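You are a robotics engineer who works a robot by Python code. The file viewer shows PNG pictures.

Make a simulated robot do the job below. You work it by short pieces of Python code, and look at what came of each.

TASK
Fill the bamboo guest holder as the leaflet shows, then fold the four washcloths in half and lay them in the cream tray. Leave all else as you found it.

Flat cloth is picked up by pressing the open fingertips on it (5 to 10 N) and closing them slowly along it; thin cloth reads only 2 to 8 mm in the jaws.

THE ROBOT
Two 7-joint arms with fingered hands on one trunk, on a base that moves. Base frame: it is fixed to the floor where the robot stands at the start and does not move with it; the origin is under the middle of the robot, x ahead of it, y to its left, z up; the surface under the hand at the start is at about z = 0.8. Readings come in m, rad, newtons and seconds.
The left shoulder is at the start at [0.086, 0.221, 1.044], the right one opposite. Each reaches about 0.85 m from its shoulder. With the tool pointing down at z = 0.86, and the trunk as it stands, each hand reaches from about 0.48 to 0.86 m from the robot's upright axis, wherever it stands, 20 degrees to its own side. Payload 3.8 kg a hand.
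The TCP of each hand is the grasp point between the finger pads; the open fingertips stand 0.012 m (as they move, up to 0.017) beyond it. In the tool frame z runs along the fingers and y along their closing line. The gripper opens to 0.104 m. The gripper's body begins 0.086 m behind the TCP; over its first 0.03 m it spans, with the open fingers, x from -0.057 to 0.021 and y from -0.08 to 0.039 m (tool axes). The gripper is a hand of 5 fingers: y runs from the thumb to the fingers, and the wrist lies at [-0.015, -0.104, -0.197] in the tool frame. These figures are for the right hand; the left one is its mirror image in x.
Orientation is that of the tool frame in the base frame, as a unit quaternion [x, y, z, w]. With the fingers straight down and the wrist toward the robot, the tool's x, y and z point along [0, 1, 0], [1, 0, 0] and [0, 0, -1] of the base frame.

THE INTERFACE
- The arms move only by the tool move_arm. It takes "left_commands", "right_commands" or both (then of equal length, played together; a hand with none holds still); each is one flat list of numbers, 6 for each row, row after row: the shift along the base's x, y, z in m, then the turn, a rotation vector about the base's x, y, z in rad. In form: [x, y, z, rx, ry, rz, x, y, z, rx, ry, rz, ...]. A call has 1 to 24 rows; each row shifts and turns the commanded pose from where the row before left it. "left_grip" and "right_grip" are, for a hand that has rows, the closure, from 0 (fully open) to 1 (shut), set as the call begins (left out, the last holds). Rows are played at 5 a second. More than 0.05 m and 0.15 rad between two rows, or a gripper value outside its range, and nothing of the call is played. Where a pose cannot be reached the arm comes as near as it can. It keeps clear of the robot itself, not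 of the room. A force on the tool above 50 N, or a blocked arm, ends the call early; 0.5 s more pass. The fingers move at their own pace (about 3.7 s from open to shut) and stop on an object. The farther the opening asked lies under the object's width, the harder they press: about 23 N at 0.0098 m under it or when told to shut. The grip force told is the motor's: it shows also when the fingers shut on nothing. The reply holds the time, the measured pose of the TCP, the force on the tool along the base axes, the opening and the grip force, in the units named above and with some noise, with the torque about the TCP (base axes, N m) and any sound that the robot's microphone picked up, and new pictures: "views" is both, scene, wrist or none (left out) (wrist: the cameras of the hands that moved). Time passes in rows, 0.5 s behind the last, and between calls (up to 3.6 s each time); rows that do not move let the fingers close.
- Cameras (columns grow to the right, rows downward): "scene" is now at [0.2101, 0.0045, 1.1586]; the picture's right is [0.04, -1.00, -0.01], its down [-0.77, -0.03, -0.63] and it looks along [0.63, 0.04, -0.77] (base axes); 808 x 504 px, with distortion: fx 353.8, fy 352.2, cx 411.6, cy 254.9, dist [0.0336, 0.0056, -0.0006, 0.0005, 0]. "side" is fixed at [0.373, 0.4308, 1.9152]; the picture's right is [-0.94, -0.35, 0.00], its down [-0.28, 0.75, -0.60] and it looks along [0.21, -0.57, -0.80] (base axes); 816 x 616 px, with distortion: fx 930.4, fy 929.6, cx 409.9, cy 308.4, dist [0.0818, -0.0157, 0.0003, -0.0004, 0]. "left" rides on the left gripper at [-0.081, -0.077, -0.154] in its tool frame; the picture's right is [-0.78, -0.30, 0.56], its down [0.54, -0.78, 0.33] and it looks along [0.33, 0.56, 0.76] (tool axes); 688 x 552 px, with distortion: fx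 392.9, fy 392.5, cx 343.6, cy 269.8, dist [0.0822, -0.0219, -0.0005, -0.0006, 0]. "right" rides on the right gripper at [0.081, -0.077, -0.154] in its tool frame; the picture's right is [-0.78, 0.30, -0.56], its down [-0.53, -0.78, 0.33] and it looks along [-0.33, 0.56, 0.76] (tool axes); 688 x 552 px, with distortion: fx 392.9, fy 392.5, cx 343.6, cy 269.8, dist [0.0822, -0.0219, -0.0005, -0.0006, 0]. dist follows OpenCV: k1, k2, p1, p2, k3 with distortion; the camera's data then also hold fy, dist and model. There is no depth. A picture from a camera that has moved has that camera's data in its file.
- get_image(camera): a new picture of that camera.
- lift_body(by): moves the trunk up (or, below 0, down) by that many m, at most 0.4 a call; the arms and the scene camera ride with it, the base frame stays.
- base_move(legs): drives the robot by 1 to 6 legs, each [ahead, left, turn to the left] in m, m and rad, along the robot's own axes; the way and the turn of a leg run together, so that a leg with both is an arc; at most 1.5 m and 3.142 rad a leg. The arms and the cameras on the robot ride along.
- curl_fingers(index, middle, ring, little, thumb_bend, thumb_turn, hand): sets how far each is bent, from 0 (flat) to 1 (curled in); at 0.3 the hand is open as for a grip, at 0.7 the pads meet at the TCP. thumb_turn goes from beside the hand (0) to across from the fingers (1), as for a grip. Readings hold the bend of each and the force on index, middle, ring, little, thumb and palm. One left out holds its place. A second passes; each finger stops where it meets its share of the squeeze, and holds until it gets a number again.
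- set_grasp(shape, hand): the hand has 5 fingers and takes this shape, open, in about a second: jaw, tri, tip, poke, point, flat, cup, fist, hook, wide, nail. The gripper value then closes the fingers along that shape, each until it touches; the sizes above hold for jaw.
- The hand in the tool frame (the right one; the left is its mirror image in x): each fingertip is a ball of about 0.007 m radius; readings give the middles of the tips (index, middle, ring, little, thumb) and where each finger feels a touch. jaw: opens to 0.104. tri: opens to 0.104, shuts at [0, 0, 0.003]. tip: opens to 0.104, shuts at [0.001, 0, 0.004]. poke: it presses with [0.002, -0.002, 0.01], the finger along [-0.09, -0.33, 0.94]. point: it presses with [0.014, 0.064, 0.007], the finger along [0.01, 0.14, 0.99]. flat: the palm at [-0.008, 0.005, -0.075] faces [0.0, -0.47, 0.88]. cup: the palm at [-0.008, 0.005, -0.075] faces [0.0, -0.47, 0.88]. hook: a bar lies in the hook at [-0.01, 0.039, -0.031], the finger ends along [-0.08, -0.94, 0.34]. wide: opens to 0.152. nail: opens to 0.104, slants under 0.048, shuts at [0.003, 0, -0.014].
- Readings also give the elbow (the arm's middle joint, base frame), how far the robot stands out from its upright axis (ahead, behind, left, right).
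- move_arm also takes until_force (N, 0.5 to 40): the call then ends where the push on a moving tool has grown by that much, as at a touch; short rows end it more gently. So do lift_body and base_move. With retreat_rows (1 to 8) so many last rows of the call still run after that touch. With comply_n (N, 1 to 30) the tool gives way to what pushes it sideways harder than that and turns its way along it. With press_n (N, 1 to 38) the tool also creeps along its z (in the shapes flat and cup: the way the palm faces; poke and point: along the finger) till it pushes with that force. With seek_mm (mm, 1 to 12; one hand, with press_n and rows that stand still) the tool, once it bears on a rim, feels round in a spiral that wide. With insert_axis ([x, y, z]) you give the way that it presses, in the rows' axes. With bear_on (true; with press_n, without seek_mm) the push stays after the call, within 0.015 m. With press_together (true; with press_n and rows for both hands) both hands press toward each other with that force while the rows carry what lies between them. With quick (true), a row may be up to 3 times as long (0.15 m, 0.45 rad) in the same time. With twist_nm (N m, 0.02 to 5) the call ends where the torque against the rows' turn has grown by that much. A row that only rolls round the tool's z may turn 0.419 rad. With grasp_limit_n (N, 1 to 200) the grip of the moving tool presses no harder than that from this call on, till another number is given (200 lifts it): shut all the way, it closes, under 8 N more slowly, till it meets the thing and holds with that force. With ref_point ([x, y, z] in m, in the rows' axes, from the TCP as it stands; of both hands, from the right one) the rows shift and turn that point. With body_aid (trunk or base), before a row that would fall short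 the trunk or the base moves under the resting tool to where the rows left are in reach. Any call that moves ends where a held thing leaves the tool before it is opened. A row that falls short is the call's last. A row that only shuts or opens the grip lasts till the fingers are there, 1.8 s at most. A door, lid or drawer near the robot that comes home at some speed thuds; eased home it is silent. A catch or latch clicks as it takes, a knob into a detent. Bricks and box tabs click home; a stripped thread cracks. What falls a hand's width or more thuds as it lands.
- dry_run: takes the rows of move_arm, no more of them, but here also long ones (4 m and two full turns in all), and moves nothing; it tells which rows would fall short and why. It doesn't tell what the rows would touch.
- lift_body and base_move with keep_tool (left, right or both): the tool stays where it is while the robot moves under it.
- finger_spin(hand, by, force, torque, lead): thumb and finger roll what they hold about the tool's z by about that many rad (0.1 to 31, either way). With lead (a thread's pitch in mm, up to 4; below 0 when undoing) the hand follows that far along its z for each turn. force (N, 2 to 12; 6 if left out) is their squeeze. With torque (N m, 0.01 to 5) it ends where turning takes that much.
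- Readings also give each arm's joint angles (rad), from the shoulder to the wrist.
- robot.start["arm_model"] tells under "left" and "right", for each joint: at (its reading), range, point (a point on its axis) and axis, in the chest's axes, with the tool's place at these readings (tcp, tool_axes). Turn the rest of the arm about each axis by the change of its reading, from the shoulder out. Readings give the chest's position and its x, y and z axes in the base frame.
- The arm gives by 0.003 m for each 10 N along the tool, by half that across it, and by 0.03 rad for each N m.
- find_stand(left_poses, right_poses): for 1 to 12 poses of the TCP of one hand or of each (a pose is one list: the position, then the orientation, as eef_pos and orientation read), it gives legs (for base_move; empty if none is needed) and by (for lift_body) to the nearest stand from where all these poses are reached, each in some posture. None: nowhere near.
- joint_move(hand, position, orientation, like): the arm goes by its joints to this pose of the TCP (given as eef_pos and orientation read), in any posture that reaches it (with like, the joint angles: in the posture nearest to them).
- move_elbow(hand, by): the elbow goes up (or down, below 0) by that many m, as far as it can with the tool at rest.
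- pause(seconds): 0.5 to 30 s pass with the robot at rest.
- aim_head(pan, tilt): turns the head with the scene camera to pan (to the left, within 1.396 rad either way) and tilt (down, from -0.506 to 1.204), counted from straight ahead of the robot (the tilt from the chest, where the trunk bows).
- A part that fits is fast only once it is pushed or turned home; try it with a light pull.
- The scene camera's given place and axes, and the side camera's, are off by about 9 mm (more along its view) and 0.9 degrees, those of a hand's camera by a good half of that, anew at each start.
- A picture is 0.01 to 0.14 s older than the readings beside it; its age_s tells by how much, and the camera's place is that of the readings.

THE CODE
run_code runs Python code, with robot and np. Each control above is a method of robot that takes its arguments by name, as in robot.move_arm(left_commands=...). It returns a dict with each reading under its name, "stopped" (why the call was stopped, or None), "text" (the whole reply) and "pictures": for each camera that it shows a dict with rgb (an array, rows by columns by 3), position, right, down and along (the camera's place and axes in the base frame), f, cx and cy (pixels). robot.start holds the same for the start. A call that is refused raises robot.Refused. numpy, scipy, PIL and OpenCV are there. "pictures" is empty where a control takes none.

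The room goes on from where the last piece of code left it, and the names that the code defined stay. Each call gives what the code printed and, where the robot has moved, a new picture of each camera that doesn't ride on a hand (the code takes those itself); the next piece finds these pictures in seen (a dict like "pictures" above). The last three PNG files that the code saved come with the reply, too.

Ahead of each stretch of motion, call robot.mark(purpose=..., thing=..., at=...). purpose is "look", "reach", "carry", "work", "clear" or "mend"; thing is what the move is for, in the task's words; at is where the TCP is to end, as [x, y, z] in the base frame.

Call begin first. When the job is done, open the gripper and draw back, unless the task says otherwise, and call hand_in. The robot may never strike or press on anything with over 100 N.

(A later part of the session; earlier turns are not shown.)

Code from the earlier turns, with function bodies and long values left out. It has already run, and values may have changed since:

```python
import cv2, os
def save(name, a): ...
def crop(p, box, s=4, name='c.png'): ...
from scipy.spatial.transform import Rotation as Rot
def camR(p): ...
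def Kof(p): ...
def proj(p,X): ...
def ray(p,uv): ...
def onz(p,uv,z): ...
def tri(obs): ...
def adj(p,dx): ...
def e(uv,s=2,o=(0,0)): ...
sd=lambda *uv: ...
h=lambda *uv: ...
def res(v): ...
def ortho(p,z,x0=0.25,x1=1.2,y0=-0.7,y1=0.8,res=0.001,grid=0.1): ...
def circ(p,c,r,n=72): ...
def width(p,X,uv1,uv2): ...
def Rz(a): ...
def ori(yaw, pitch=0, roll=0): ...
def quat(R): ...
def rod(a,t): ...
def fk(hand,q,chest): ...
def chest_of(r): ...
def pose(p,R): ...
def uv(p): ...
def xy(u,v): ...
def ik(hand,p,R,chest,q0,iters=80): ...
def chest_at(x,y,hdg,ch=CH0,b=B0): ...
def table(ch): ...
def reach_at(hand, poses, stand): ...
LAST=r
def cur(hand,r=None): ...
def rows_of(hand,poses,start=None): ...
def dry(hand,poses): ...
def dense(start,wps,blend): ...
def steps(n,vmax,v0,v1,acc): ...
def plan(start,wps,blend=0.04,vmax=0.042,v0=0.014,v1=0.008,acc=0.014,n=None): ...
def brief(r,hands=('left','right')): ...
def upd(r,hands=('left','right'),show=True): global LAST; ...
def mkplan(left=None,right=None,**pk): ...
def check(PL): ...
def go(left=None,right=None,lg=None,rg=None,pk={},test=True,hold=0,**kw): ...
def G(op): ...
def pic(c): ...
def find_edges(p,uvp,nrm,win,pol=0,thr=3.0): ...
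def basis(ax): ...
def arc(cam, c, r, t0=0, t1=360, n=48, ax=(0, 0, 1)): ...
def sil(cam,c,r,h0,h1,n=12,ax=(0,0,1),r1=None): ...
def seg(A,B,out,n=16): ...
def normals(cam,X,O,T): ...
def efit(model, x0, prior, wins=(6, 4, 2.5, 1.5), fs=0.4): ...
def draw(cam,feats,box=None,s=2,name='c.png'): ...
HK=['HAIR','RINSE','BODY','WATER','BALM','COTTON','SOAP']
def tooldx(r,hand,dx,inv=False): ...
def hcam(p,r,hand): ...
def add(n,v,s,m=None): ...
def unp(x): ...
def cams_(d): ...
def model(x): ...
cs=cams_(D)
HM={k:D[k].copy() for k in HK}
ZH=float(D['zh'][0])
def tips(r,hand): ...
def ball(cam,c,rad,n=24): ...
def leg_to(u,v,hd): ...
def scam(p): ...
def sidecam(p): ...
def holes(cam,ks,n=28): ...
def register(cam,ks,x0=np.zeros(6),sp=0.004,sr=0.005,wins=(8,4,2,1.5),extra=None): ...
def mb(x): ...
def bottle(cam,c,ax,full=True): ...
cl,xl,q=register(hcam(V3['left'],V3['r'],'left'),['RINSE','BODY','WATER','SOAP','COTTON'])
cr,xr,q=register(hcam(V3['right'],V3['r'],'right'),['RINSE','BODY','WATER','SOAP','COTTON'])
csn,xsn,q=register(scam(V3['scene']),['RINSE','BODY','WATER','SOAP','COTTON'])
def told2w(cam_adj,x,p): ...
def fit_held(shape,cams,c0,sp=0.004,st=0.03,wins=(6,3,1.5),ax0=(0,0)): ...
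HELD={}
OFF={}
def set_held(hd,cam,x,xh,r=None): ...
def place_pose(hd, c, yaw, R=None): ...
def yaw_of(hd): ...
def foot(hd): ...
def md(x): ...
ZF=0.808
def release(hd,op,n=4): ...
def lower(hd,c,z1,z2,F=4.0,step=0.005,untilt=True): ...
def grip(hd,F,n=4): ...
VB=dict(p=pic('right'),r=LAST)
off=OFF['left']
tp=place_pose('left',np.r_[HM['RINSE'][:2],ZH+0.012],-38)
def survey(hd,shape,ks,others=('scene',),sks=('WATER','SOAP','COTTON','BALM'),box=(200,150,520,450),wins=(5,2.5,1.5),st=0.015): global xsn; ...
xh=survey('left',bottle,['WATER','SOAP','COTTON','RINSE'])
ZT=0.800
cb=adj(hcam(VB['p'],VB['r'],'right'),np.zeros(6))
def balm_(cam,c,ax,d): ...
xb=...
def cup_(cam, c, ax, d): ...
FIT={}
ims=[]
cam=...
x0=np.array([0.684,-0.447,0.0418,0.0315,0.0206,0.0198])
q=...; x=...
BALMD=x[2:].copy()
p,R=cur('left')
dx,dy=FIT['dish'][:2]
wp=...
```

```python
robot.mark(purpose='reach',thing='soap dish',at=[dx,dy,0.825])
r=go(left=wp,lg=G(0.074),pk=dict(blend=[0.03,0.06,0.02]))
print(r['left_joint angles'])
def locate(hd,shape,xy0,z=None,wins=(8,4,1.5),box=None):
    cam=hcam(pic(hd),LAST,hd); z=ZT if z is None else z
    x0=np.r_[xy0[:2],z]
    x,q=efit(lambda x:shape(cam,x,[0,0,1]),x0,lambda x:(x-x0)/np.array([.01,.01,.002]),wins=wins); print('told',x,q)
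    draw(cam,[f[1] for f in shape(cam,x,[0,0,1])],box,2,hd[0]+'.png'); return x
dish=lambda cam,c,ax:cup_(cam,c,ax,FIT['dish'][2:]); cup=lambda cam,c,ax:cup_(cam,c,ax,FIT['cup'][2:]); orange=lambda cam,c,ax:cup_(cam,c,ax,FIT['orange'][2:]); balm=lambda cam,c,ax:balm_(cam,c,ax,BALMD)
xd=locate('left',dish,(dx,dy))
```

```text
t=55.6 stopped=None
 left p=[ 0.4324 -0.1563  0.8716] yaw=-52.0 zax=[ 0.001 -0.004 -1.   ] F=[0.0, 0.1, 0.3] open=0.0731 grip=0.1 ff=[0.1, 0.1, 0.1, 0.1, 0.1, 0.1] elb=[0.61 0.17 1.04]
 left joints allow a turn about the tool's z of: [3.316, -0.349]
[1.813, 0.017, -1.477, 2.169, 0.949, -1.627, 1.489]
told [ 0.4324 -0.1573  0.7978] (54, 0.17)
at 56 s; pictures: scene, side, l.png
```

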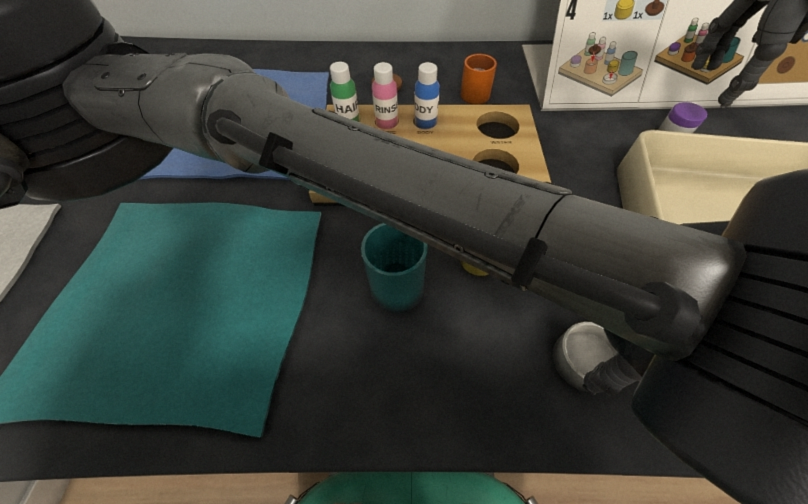

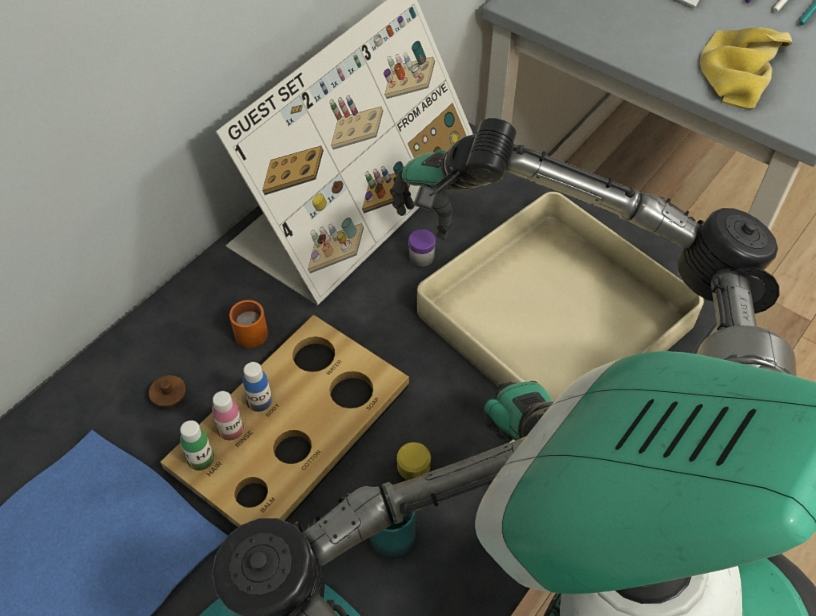

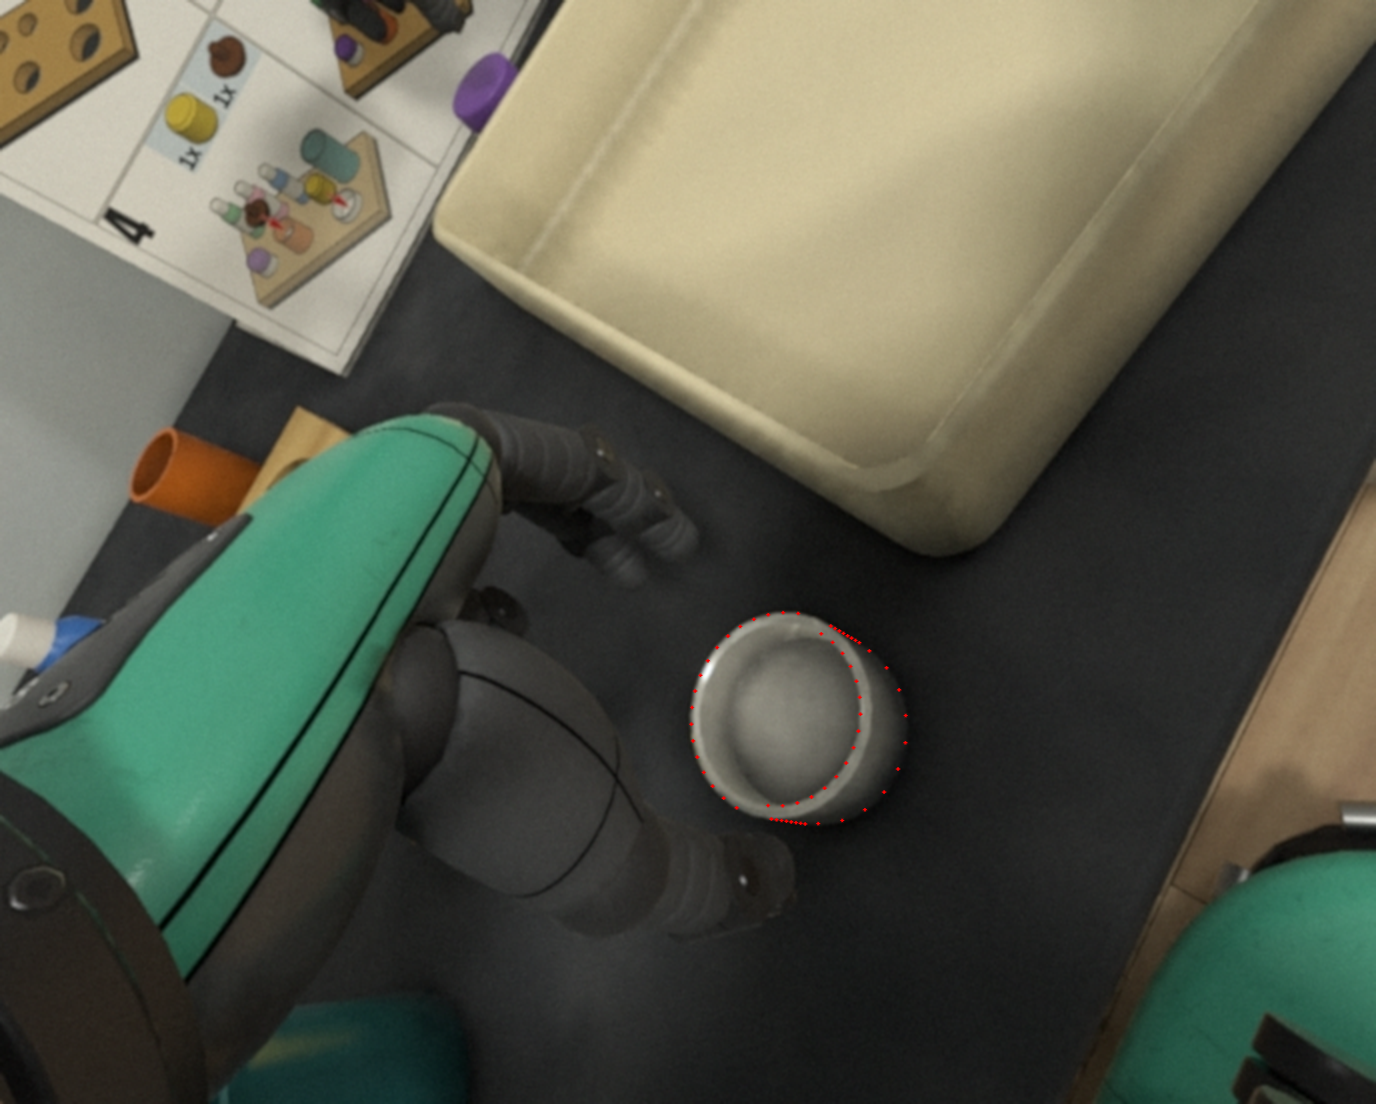

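```python
DOWN=dict(vmax=0.016,v0=0.008,v1=0.004,acc=0.006)
r=go(left=[((xd[0],xd[1],0.8228),ori(-52))],pk=DOWN)
r=grip('left',12)
def held_now(hd,shape,x0,box=(200,150,520,450)):
    cam=hcam(pic(hd),LAST,hd)
    xh,q=fit_held(shape,[cam],x0,sp=0.003,st=0.015,wins=(5,2.5,1.5)); print('held',xh,q,'rel',xh[:3]-cur(hd)[0])
    off=OFF[hd]; set_held(hd,cam,np.zeros(6),xh); OFF[hd]=off
    draw(cam,[f[1] for f in shape(cam,xh[:3],[xh[3],xh[4],1])],box,3,hd[0]+'.png'); return xh
xh=held_now('left',dish,xd)
```

```text
t=57.1 stopped=None
 left p=[ 0.4322 -0.1567  0.8227] yaw=-51.9 zax=[-0.004  0.011 -1.   ] F=[0.0, 0.0, 0.2] open=0.0731 grip=0.0 ff=[0.0, 0.0, 0.0, 0.0, 0.0, 0.0] elb=[0.61 0.17 1.02]
 left joints allow a turn about the tool's z of: [3.316, -0.349]
t=59.3 stopped=None
 left p=[ 0.4324 -0.1567  0.8228] yaw=-51.9 zax=[-0.004  0.011 -1.   ] F=[0.1, 0.1, 0.0] open=0.0488 grip=11.6 ff=[6.2, 5.3, 0.1, 0.1, 11.5, 0.0] elb=[0.61 0.17 1.02]
 left joints allow a turn about the tool's z of: [3.316, -0.349]
[[-0.0086, 0.0325, 0.0039], [0.0101, 0.0319, 0.0047], [0.0254, -0.0056, -0.0639], [0.0362, -0.0074, -0.0692], [0.0, -0.0325, 0.0029]]
held [ 0.4322 -0.1571  0.7975 -0.0002 -0.0101] (45, 0.29) rel [-0.0002 -0.0004 -0.0253]
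at 59 s; pictures: scene, side, l.png
```

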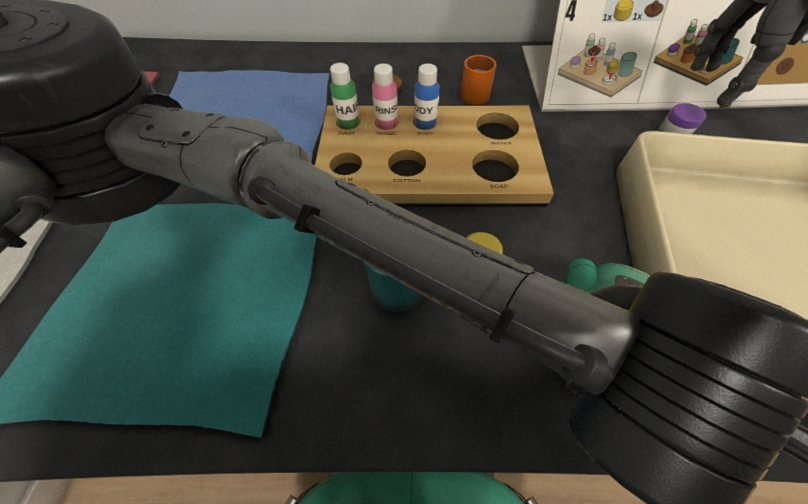

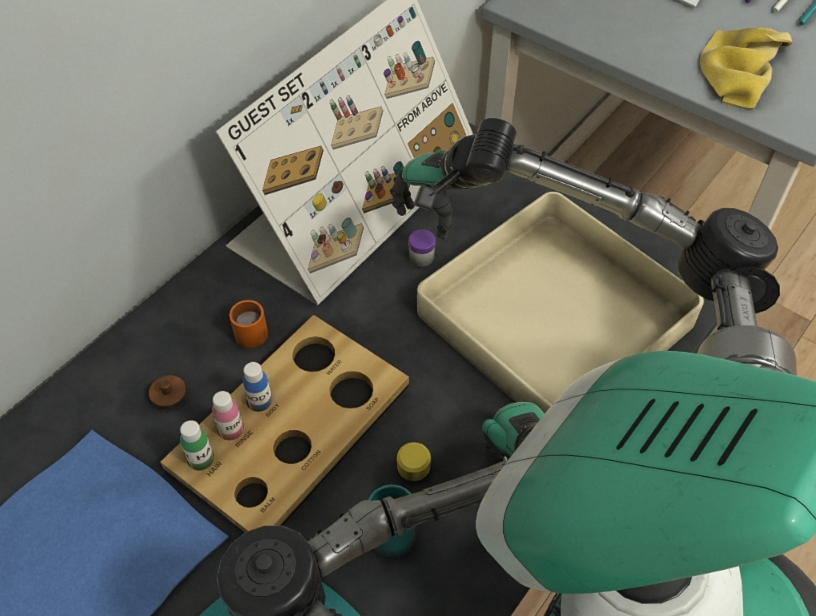

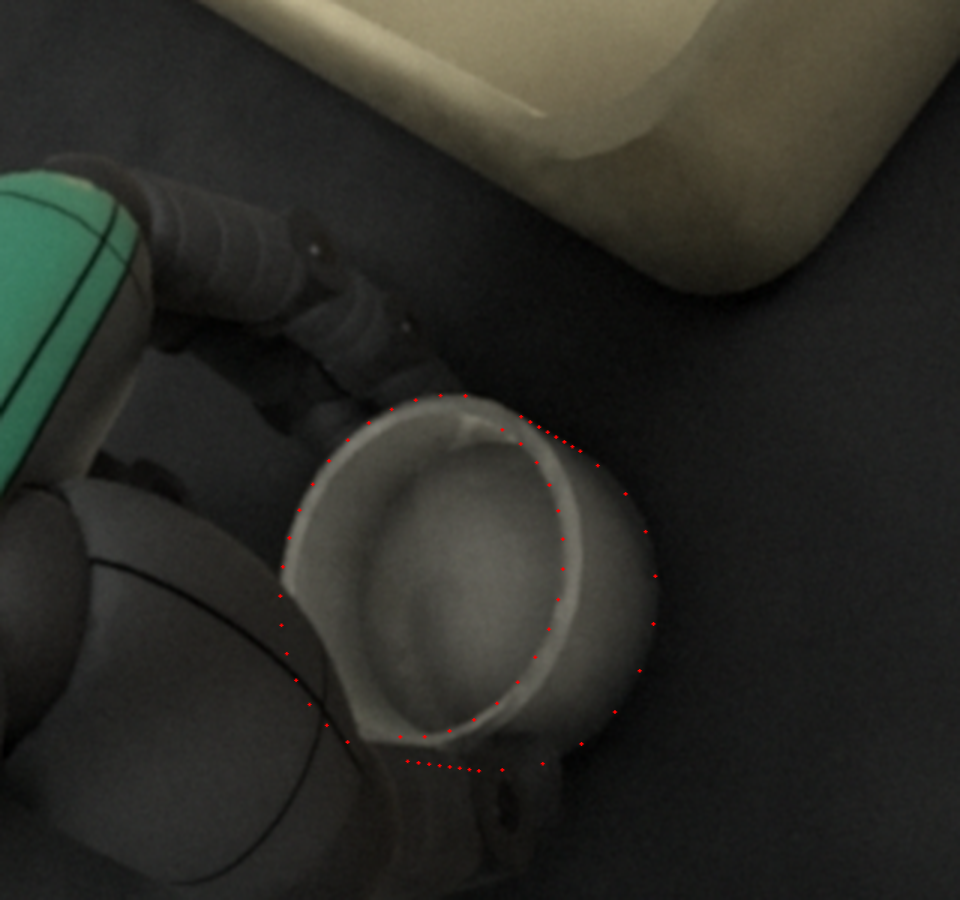

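```python
robot.mark(purpose='carry',thing='soap dish',at=[0.686,-0.173,0.833])
p,R=cur('left'); tp=place_pose('left',np.r_[HM['SOAP'][:2],ZH+0.010],-50)
r=go(left=[(p+[0.003,0.002,0.06],R),(tp[0]+[-0.008,0,0.028],tp[1]),tp],pk=dict(blend=[0.04,0.025],v1=0.005,v0=0.01))
xh=survey('left',dish,['WATER','SOAP'],others=('scene','side'),sks=('COTTON','BALM','WATER')); print(xh[:2]-HM['SOAP'][:2])
```

```text
t=61.9 stopped=None
 left p=[ 0.6861 -0.1715  0.8588] yaw=-50.4 zax=[-0.003  0.001 -1.   ] F=[0.0, 0.2, -0.8] open=0.0488 grip=12.2 ff=[6.1, 5.3, 0.0, 0.1, 11.5, 0.1] elb=[0.63 0.25 1.02]
 left joints allow a turn about the tool's z of: [1.92, -1.92]
left off [-0.0011  0.0019  0.0012] [ 0.0025  0.0006 -0.0001] (24, 0.2) foot [ 0.6842 -0.1701  0.8358] tilt [-0.016   0.0055] (129, 0.44)
[-0.0005  0.001 ]
at 62 s; pictures: scene, side, l.png, scene_z.png, side_z.png
```

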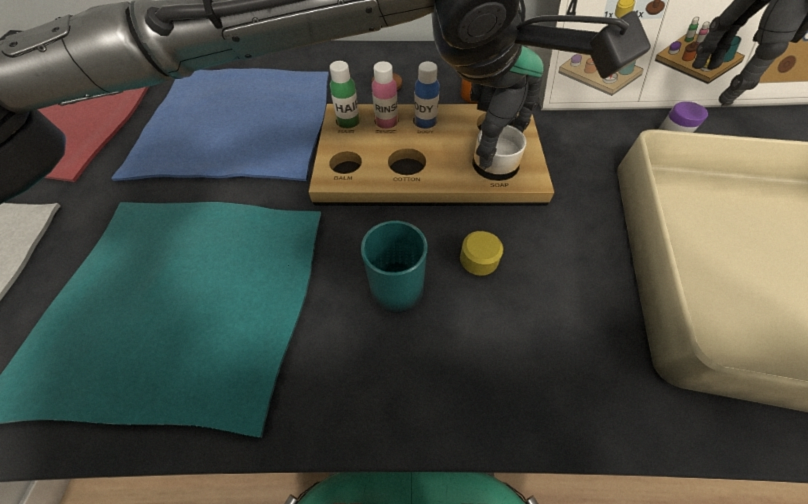

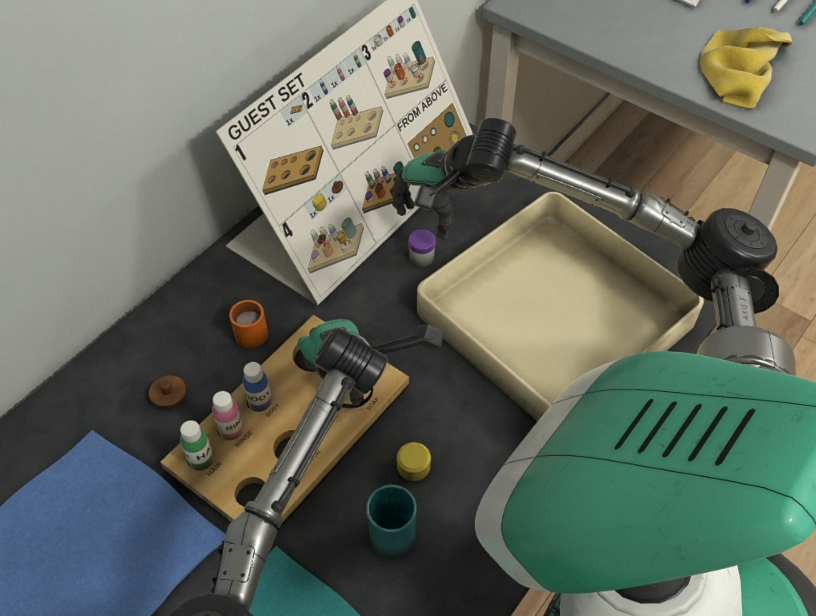

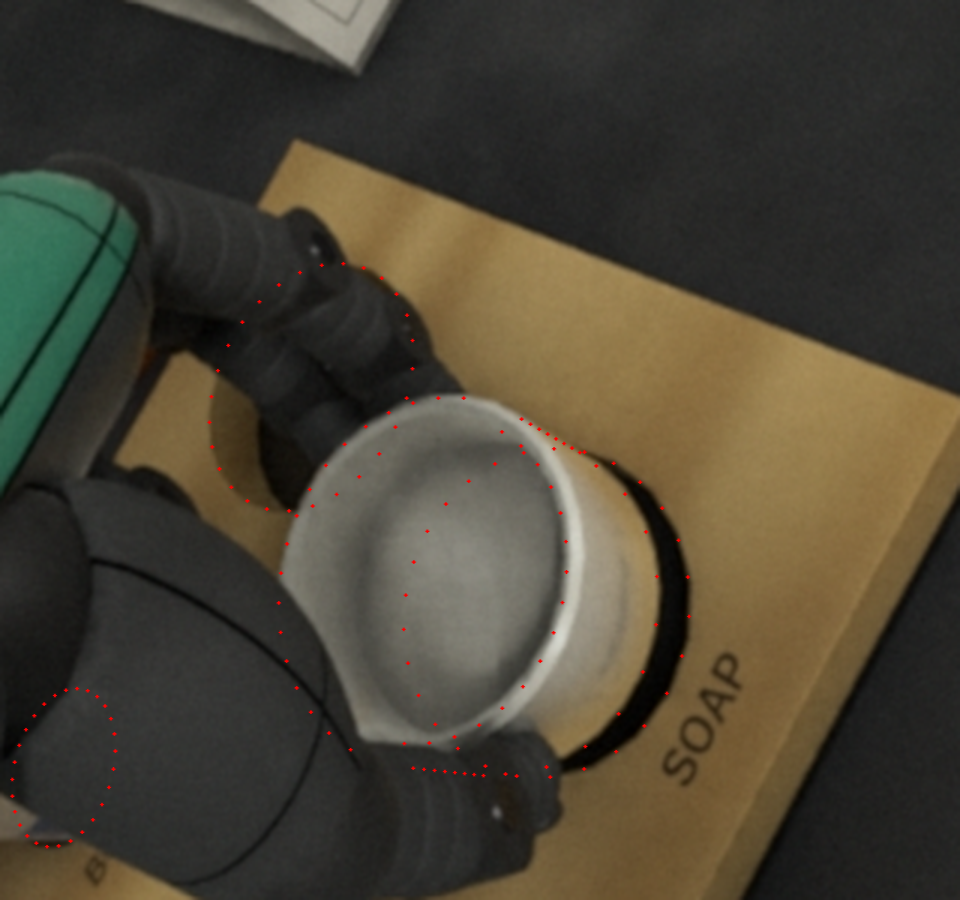

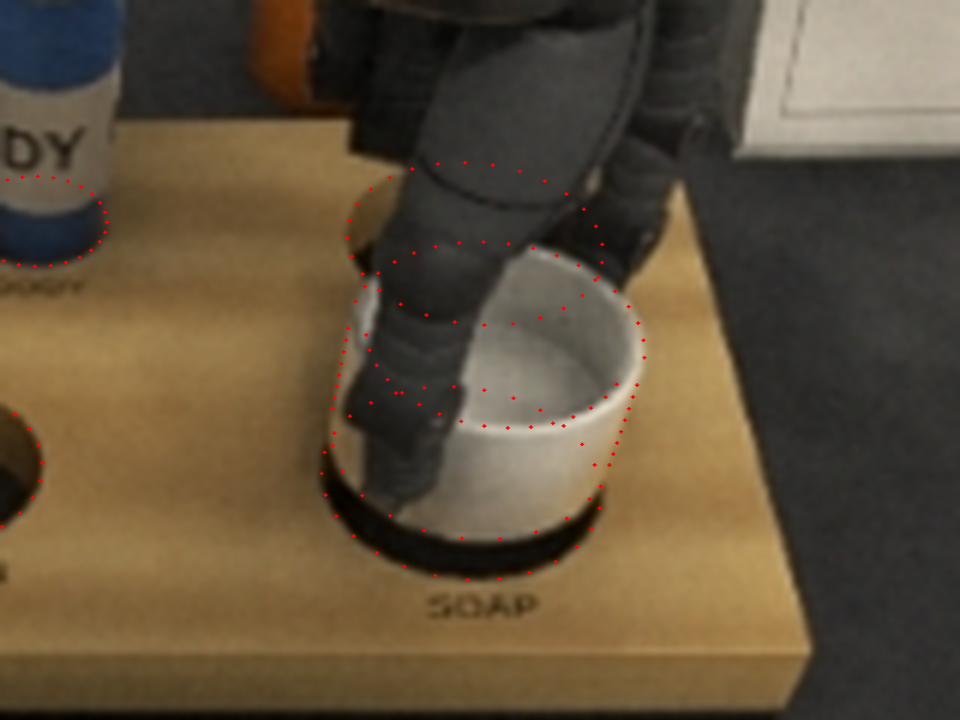

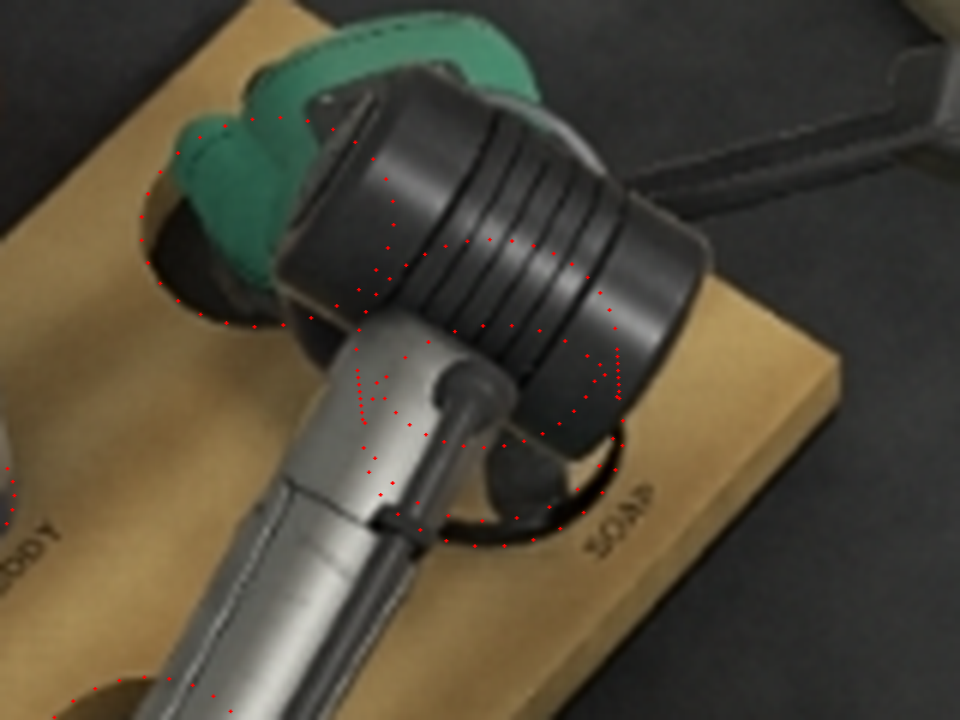

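```python
r=lower('left',HM['SOAP'][:2],ZH+0.006,ZF-0.003,F=3.0,step=0.004,untilt=False)
crop(pic('left'),(200,150,520,450),3,'l.png')
```

```text
t=63.9 stopped=stopped in row 7 (left hand): the force on the tool changed by as much as was asked; the commanded pose now lies on the row's line, as far along as the tool got
 left p=[ 0.6874 -0.1729  0.84  ] yaw=-50.4 zax=[-0.002 -0.001 -1.   ] F=[0.2, 0.0, -0.4] open=0.0488 grip=11.8 ff=[6.2, 5.6, 0.1, 0.0, 11.4, 0.0] elb=[0.63 0.25 1.01]
 left joints allow a turn about the tool's z of: [1.92, -1.92] | stopped in row 7 (left hand): the force on the tool changed by as much as was asked; the commanded pose now lies on the row's line, as far along as the tool got
foot [ 0.6855 -0.1715  0.817 ]
at 64 s; pictures: scene, side, l.png
```

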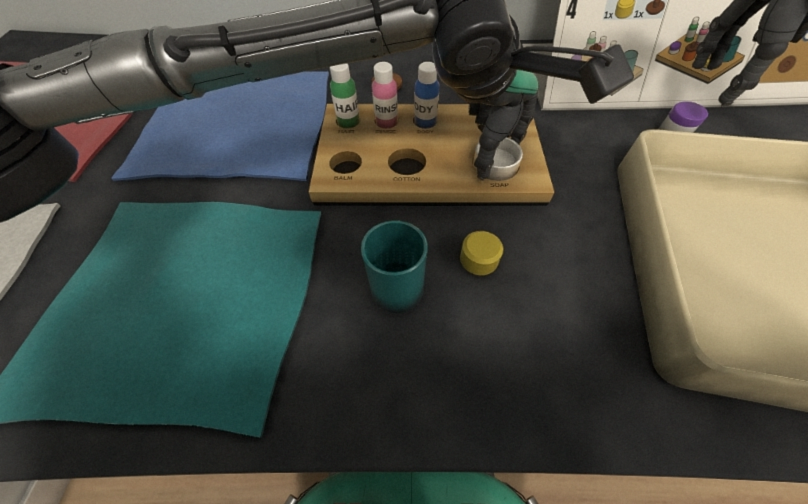

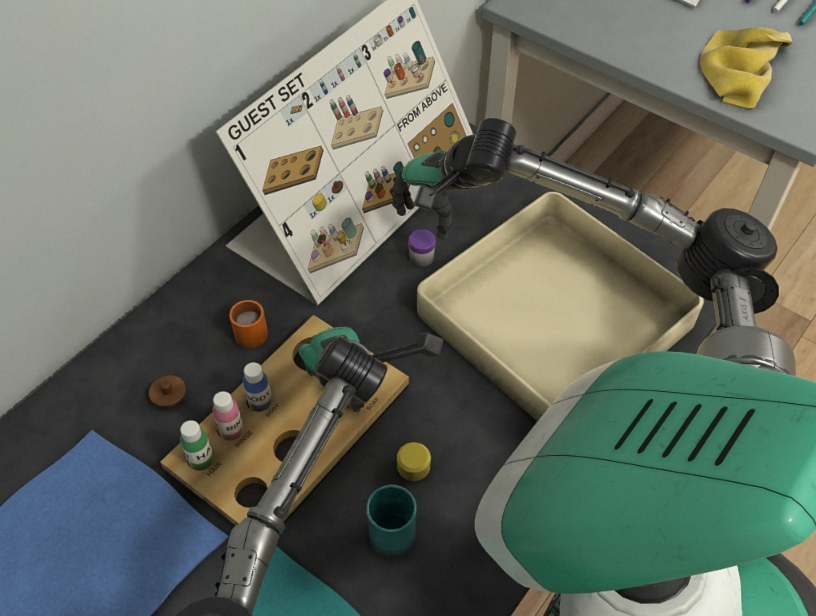

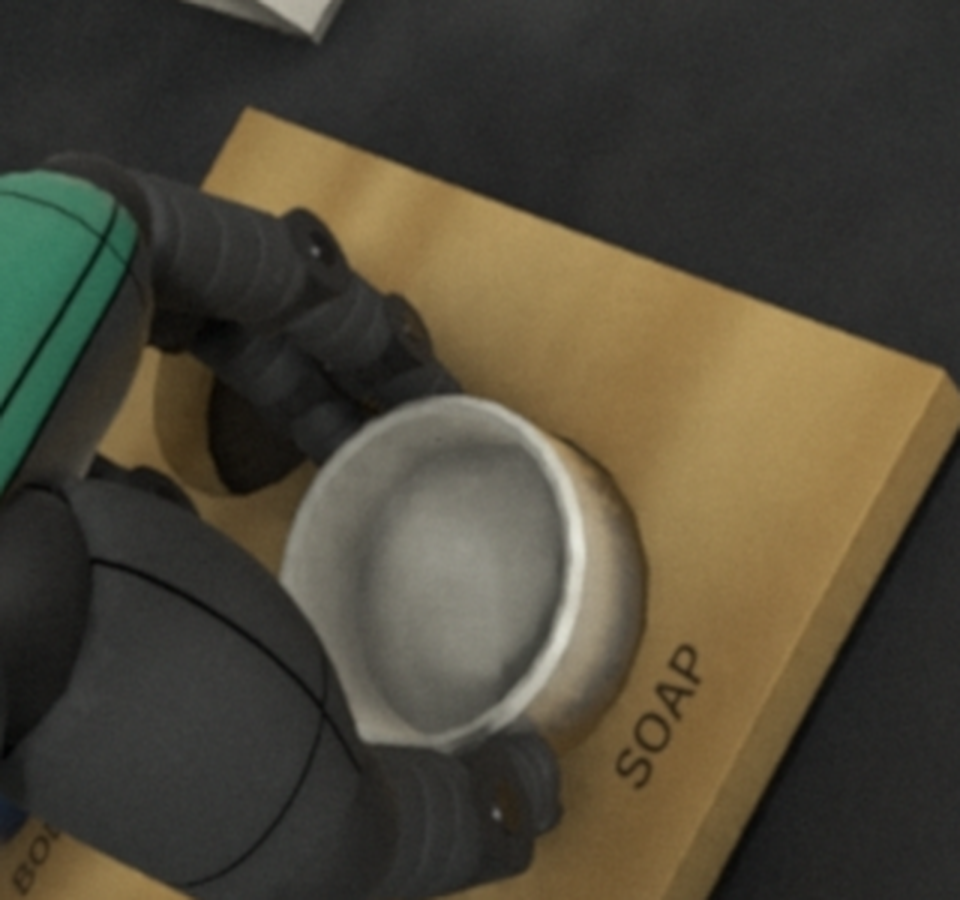

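```python
robot.mark(purpose='clear',thing='soap dish',at=[0.687,-0.173,0.9])
r=release('left',0.068,3)
p,R=cur('left'); cx,cy=FIT['cup'][:2]
robot.mark(purpose='reach',thing='water cup',at=[cx,cy,0.862])
r=go(left=[(p+[-0.005,0.005,0.085],ori(-52)),((cx+0.001,cy-0.002,0.93),ori(-58)),((cx+0.001,cy-0.002,0.912),ori(-58))],lg=G(0.076),pk=dict(blend=[0.04,0.015]))
xc=locate('left',cup,(cx+0.001,cy-0.002),ZT-0.002)
def placed(shape,c0,cams,box=60,name='c.png'):
    x0=np.r_[c0,0,0]; s=np.array([.003,.003,.006,.03,.03])
    x,q=efit(lambda x:sum([shape(cam,x[:3],[x[3],x[4],1]) for cam in cams],[]),x0,lambda x:(x-x0)/s,wins=(5,2.5,1.5)); print('placed',x,q)
    ims=[]
    for cam in cams:
        u=proj(cam,x[:3]+[0,0,0.02])[0].round(); ims.append(draw(cam,[f[1] for f in shape(cam,x[:3],[x[3],x[4],1])],(u[0]-box,u[1]-box,u[0]+box,u[1]+box),4,None))
    save(name,np.hstack(ims)); return x
rim=lambda sh:(lambda cam,c,ax:sh(cam,c,ax)[:2])
c1,x1,q=register(hcam(pic('left'),LAST,'left'),['COTTON','WATER'],np.r_[OFF['left'][0],OFF['left'][1]],sp=0.002,sr=0.002); print(x1,q)
x=placed(rim(dish),np.r_[HM['SOAP'][:2],ZF+0.002],[c1,sidecam(pic('side'))])
```

```text
t=65.8 stopped=None
 left p=[ 0.6868 -0.1731  0.8404] yaw=-50.3 zax=[ 0.001 -0.004 -1.   ] F=[0.6, -0.6, 2.0] open=0.0690 grip=0.0 ff=[0.0, 1.4, 0.1, 0.0, 0.0, 0.0] elb=[0.63 0.25 1.01]
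 left joints allow a turn about the tool's z of: [1.92, -1.92]
t=68.3 stopped=None
 left p=[ 0.5587 -0.0054  0.9115] yaw=-57.8 zax=[-0.003 -0.005 -1.   ] F=[0.3, 0.0, 0.1] open=0.0755 grip=0.1 ff=[0.1, 0.0, 0.1, 0.0, 0.0, 0.1] elb=[0.6  0.4  1.03]
 left joints allow a turn about the tool's z of: [3.84, -2.793]
told [ 0.5595 -0.0053  0.798 ] (51, 0.19)
[-0.001   0.0012  0.0028  0.0019 -0.0001 -0.0004] (46, 0.1)
placed [ 0.6835 -0.1716  0.8091 -0.0159  0.0543] (67, 0.23)
at 68 s; pictures: scene, side, l.png, c.png
```

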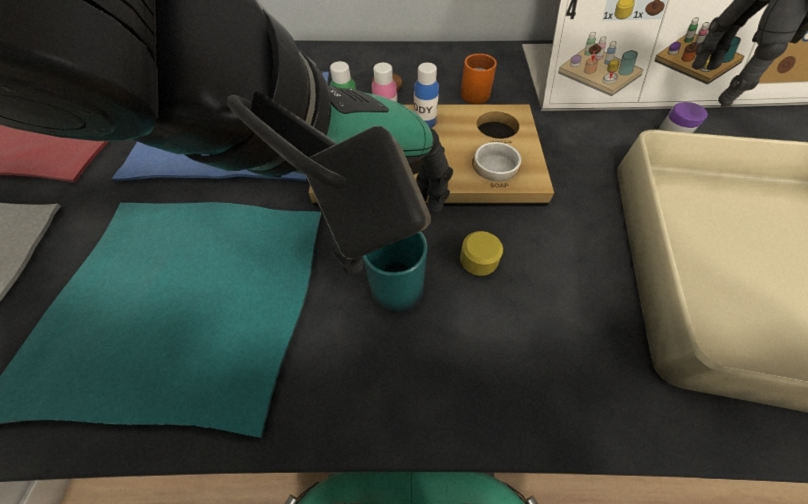

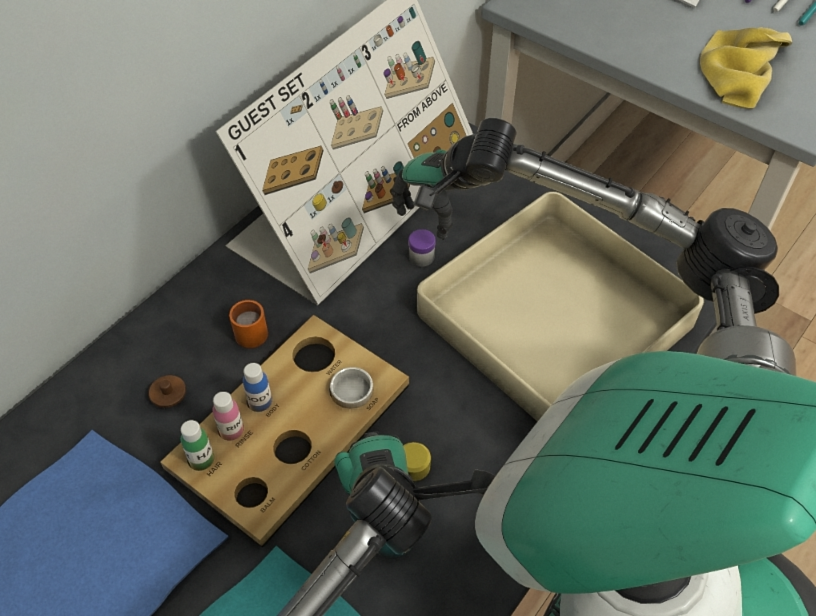

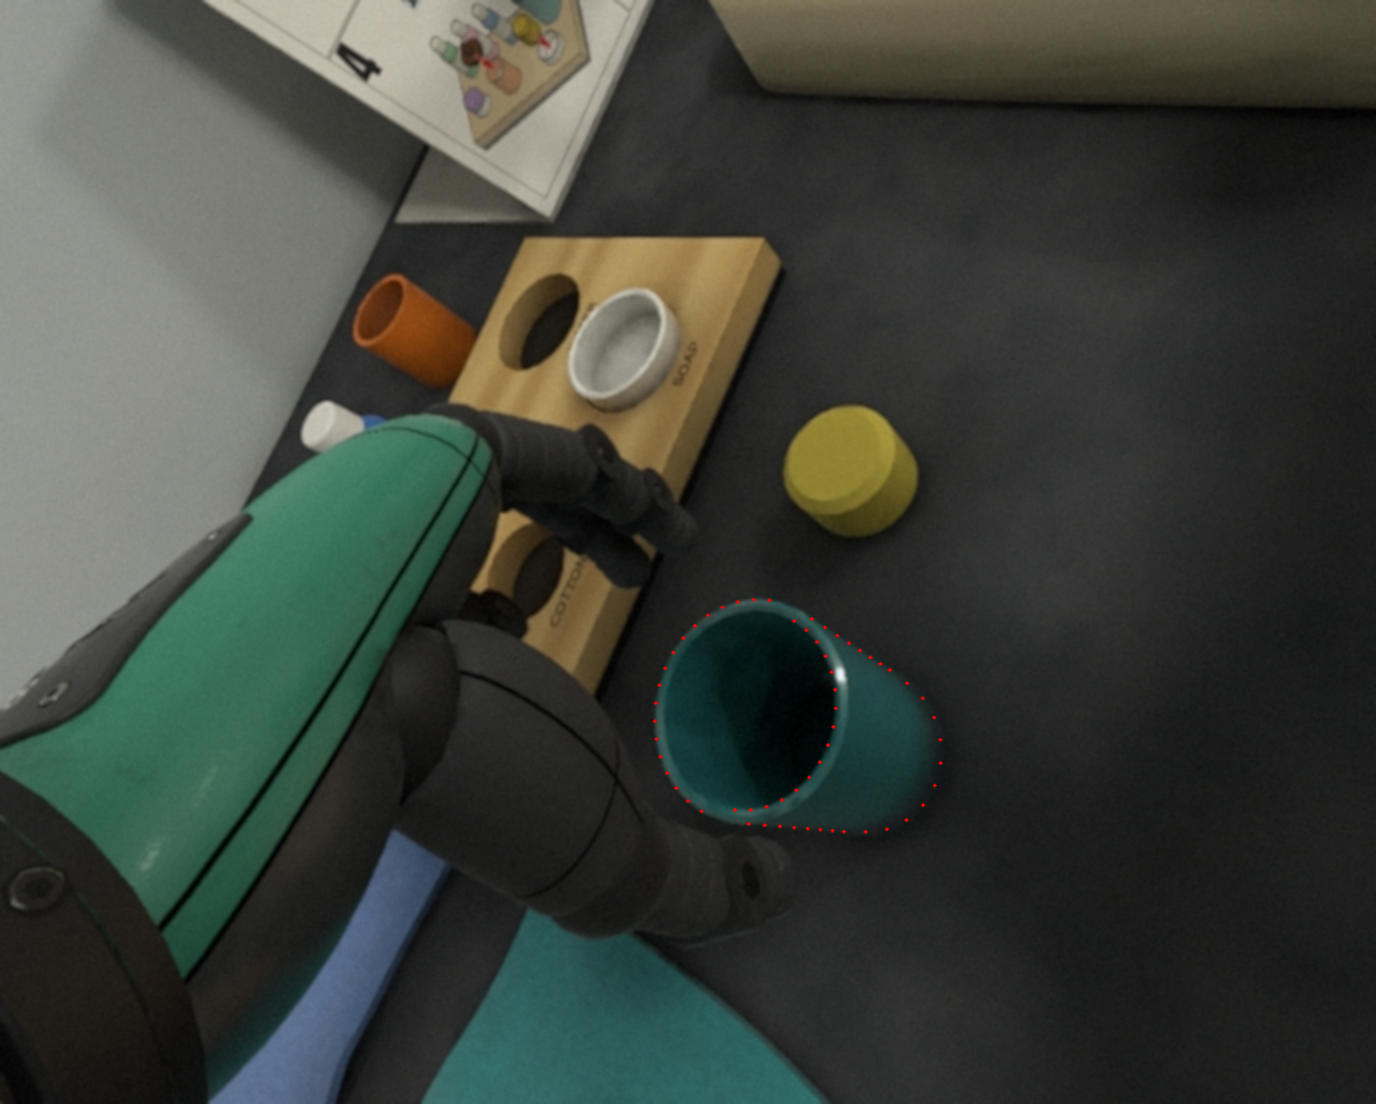

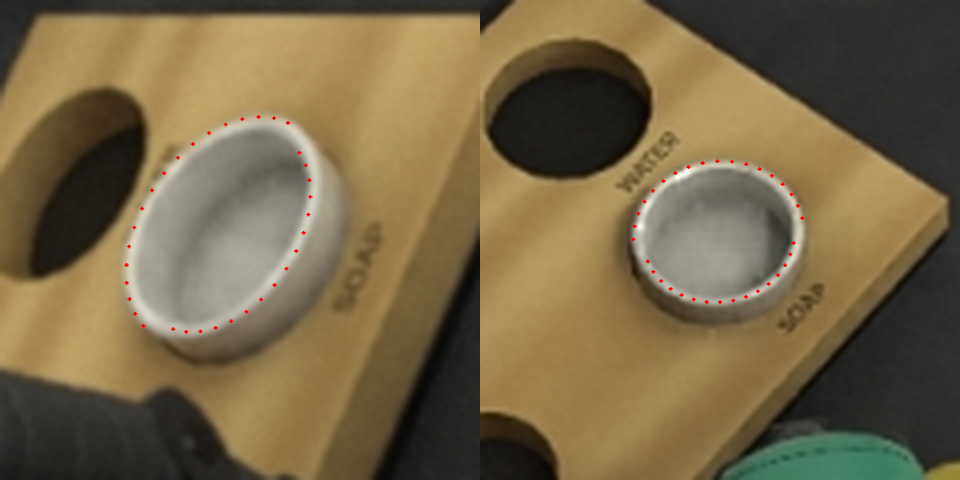

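```python
x=placed(rim(dish),np.r_[FIT['dish'][:2],ZT],[cs[0],cs[5]],name='c0.png')
csc,xsn,qs=register(scam(pic('scene')),['WATER'],xsn,sp=0.001,sr=0.002,wins=(3,1.5))
x=placed(rim(dish),np.r_[HM['SOAP'][:2],ZF+0.001],[c1,sidecam(pic('side')),csc])
r=go(left=[((xc[0],xc[1],0.861),ori(-58))],pk=DOWN)
r=grip('left',13)
xh=held_now('left',cup,xc)
```

```text
placed [ 0.4312 -0.1553  0.8003 -0.0006 -0.0018] (68, 0.09)
placed [ 0.6847 -0.1682  0.8085 -0.0236 -0.0014] (101, 0.34)
t=69.9 stopped=None
 left p=[ 0.5596 -0.0047  0.8608] yaw=-57.8 zax=[-0.002  0.006 -1.   ] F=[0.1, 0.0, 0.1] open=0.0755 grip=0.1 ff=[0.0, 0.0, 0.0, 0.0, 0.0, 0.1] elb=[0.6  0.41 1.01]
 left joints allow a turn about the tool's z of: [3.84, -1.92]
t=71.9 stopped=None
 left p=[ 0.5595 -0.0047  0.8609] yaw=-57.8 zax=[-0.001  0.004 -1.   ] F=[0.0, 0.1, 0.0] open=0.0512 grip=12.6 ff=[6.1, 6.7, 0.1, 0.0, 13.1, 0.0] elb=[0.6  0.41 1.01]
 left joints allow a turn about the tool's z of: [3.84, -1.92]
[[-0.0086, 0.0341, 0.0041], [0.0087, 0.033, 0.004], [0.0246, -0.0073, -0.0628], [0.0349, -0.0076, -0.0683], [-0.0003, -0.0344, 0.0037]]
held [ 0.5599 -0.0057  0.7982 -0.0002 -0.0031] (34, 0.29) rel [ 0.0004 -0.001  -0.0627]
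at 72 s; pictures: scene, side, c0.png, c.png, l.png
```

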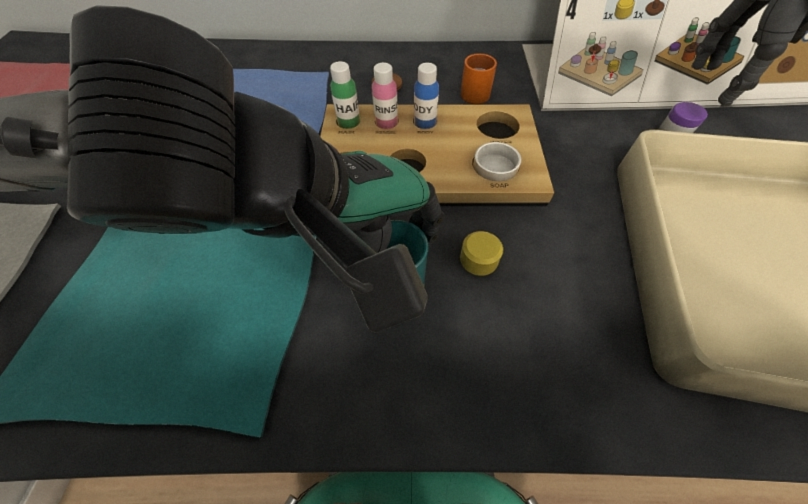

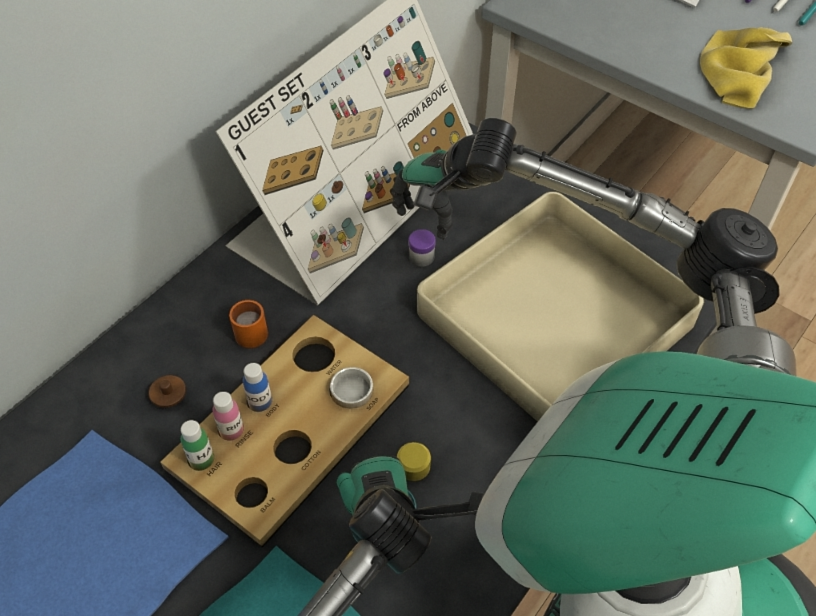

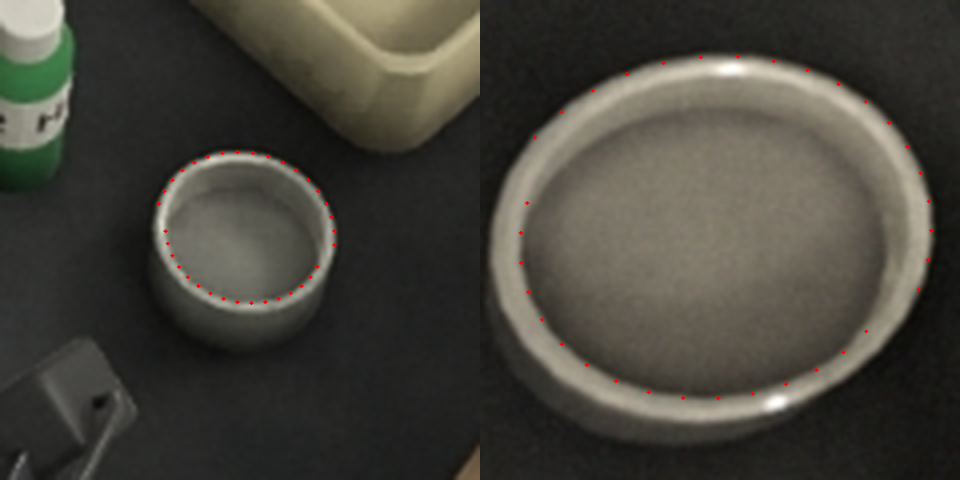

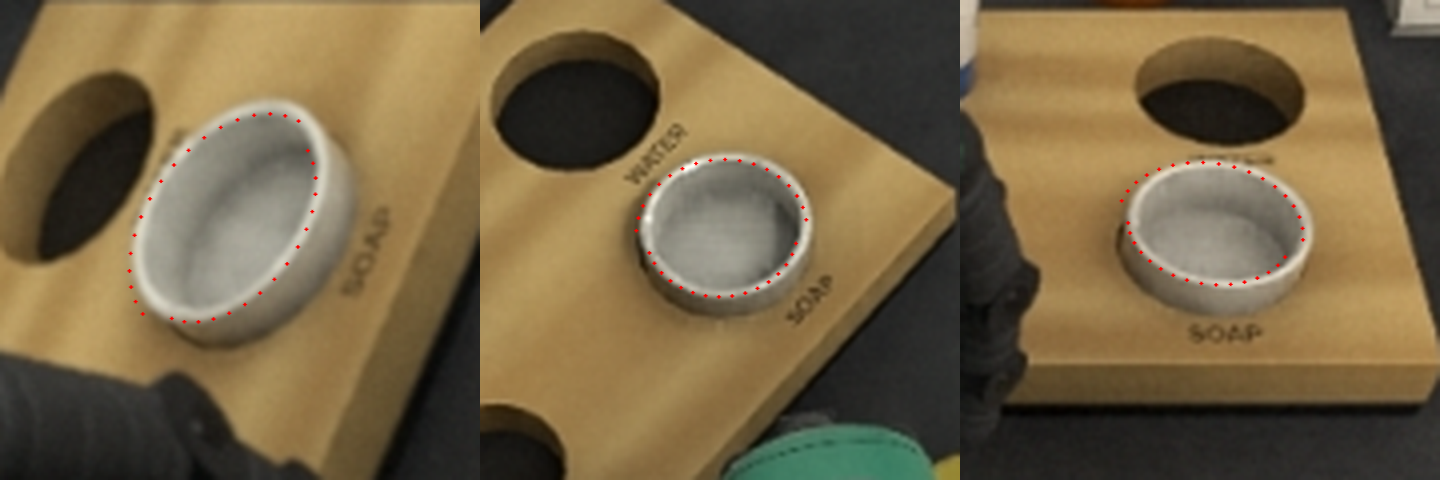

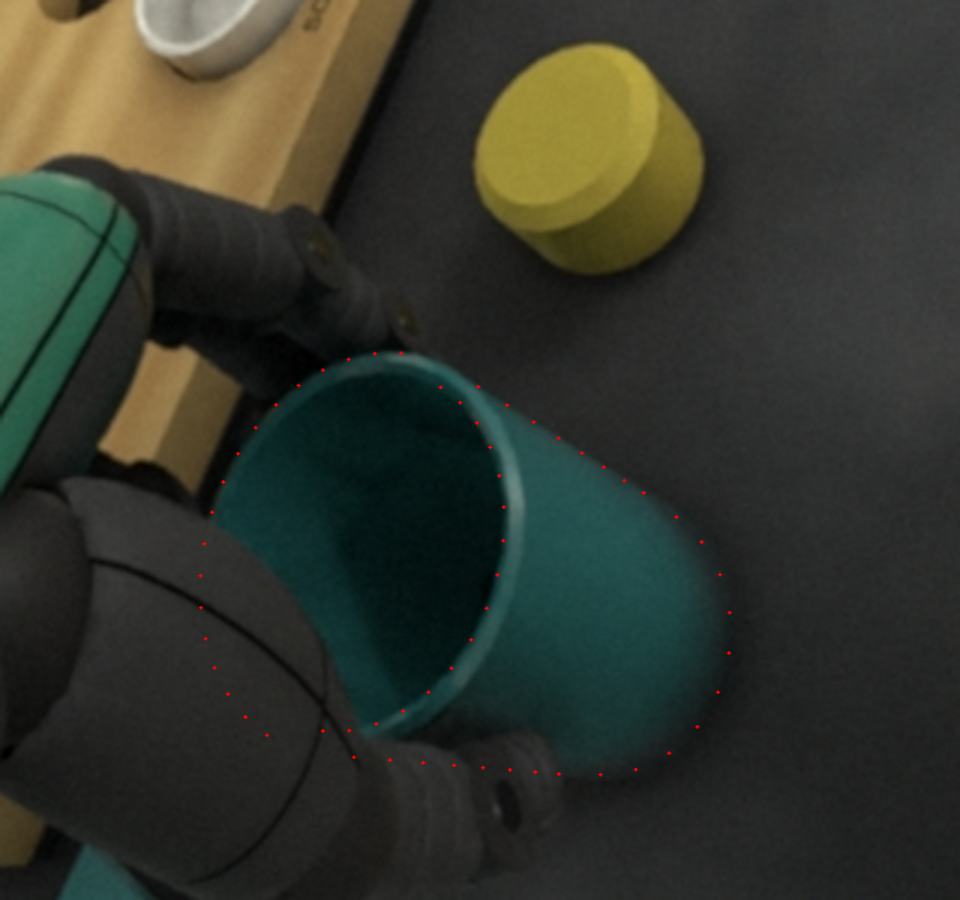

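```python
robot.mark(purpose='carry',thing='water cup',at=[0.759,-0.208,0.869])
p,R=cur('left'); tp=place_pose('left',np.r_[HM['WATER'][:2],ZH+0.016],-50)
r=go(left=[(p+[0.003,-0.003,0.07],R),(tp[0]+[-0.004,0.004,0.026],tp[1]),tp],pk=dict(blend=[0.04,0.018],v1=0.005,v0=0.01))
xh=survey('left',cup,['WATER'],others=('scene',),sks=('COTTON','BALM')); print(xh[:2]-HM['WATER'][:2])
```

```text
t=74.8 stopped=None
 left p=[ 0.7583 -0.2085  0.9029] yaw=-50.2 zax=[ 0.001 -0.002 -1.   ] F=[0.0, -0.3, -1.1] open=0.0508 grip=12.9 ff=[5.2, 6.9, 0.0, 0.0, 12.8, 0.1] elb=[0.62 0.2  1.04]
 left joints allow a turn about the tool's z of: [1.047, -1.222]
left off [-0.0015  0.0019  0.0011] [ 0.0025  0.0008 -0.0001] (15, 0.16) foot [ 0.7556 -0.2074  0.8415] tilt [ 0.0096 -0.0013] (94, 0.51)
[-0.0017 -0.0008]
at 75 s; pictures: scene, side, l.png, scene_z.png
```

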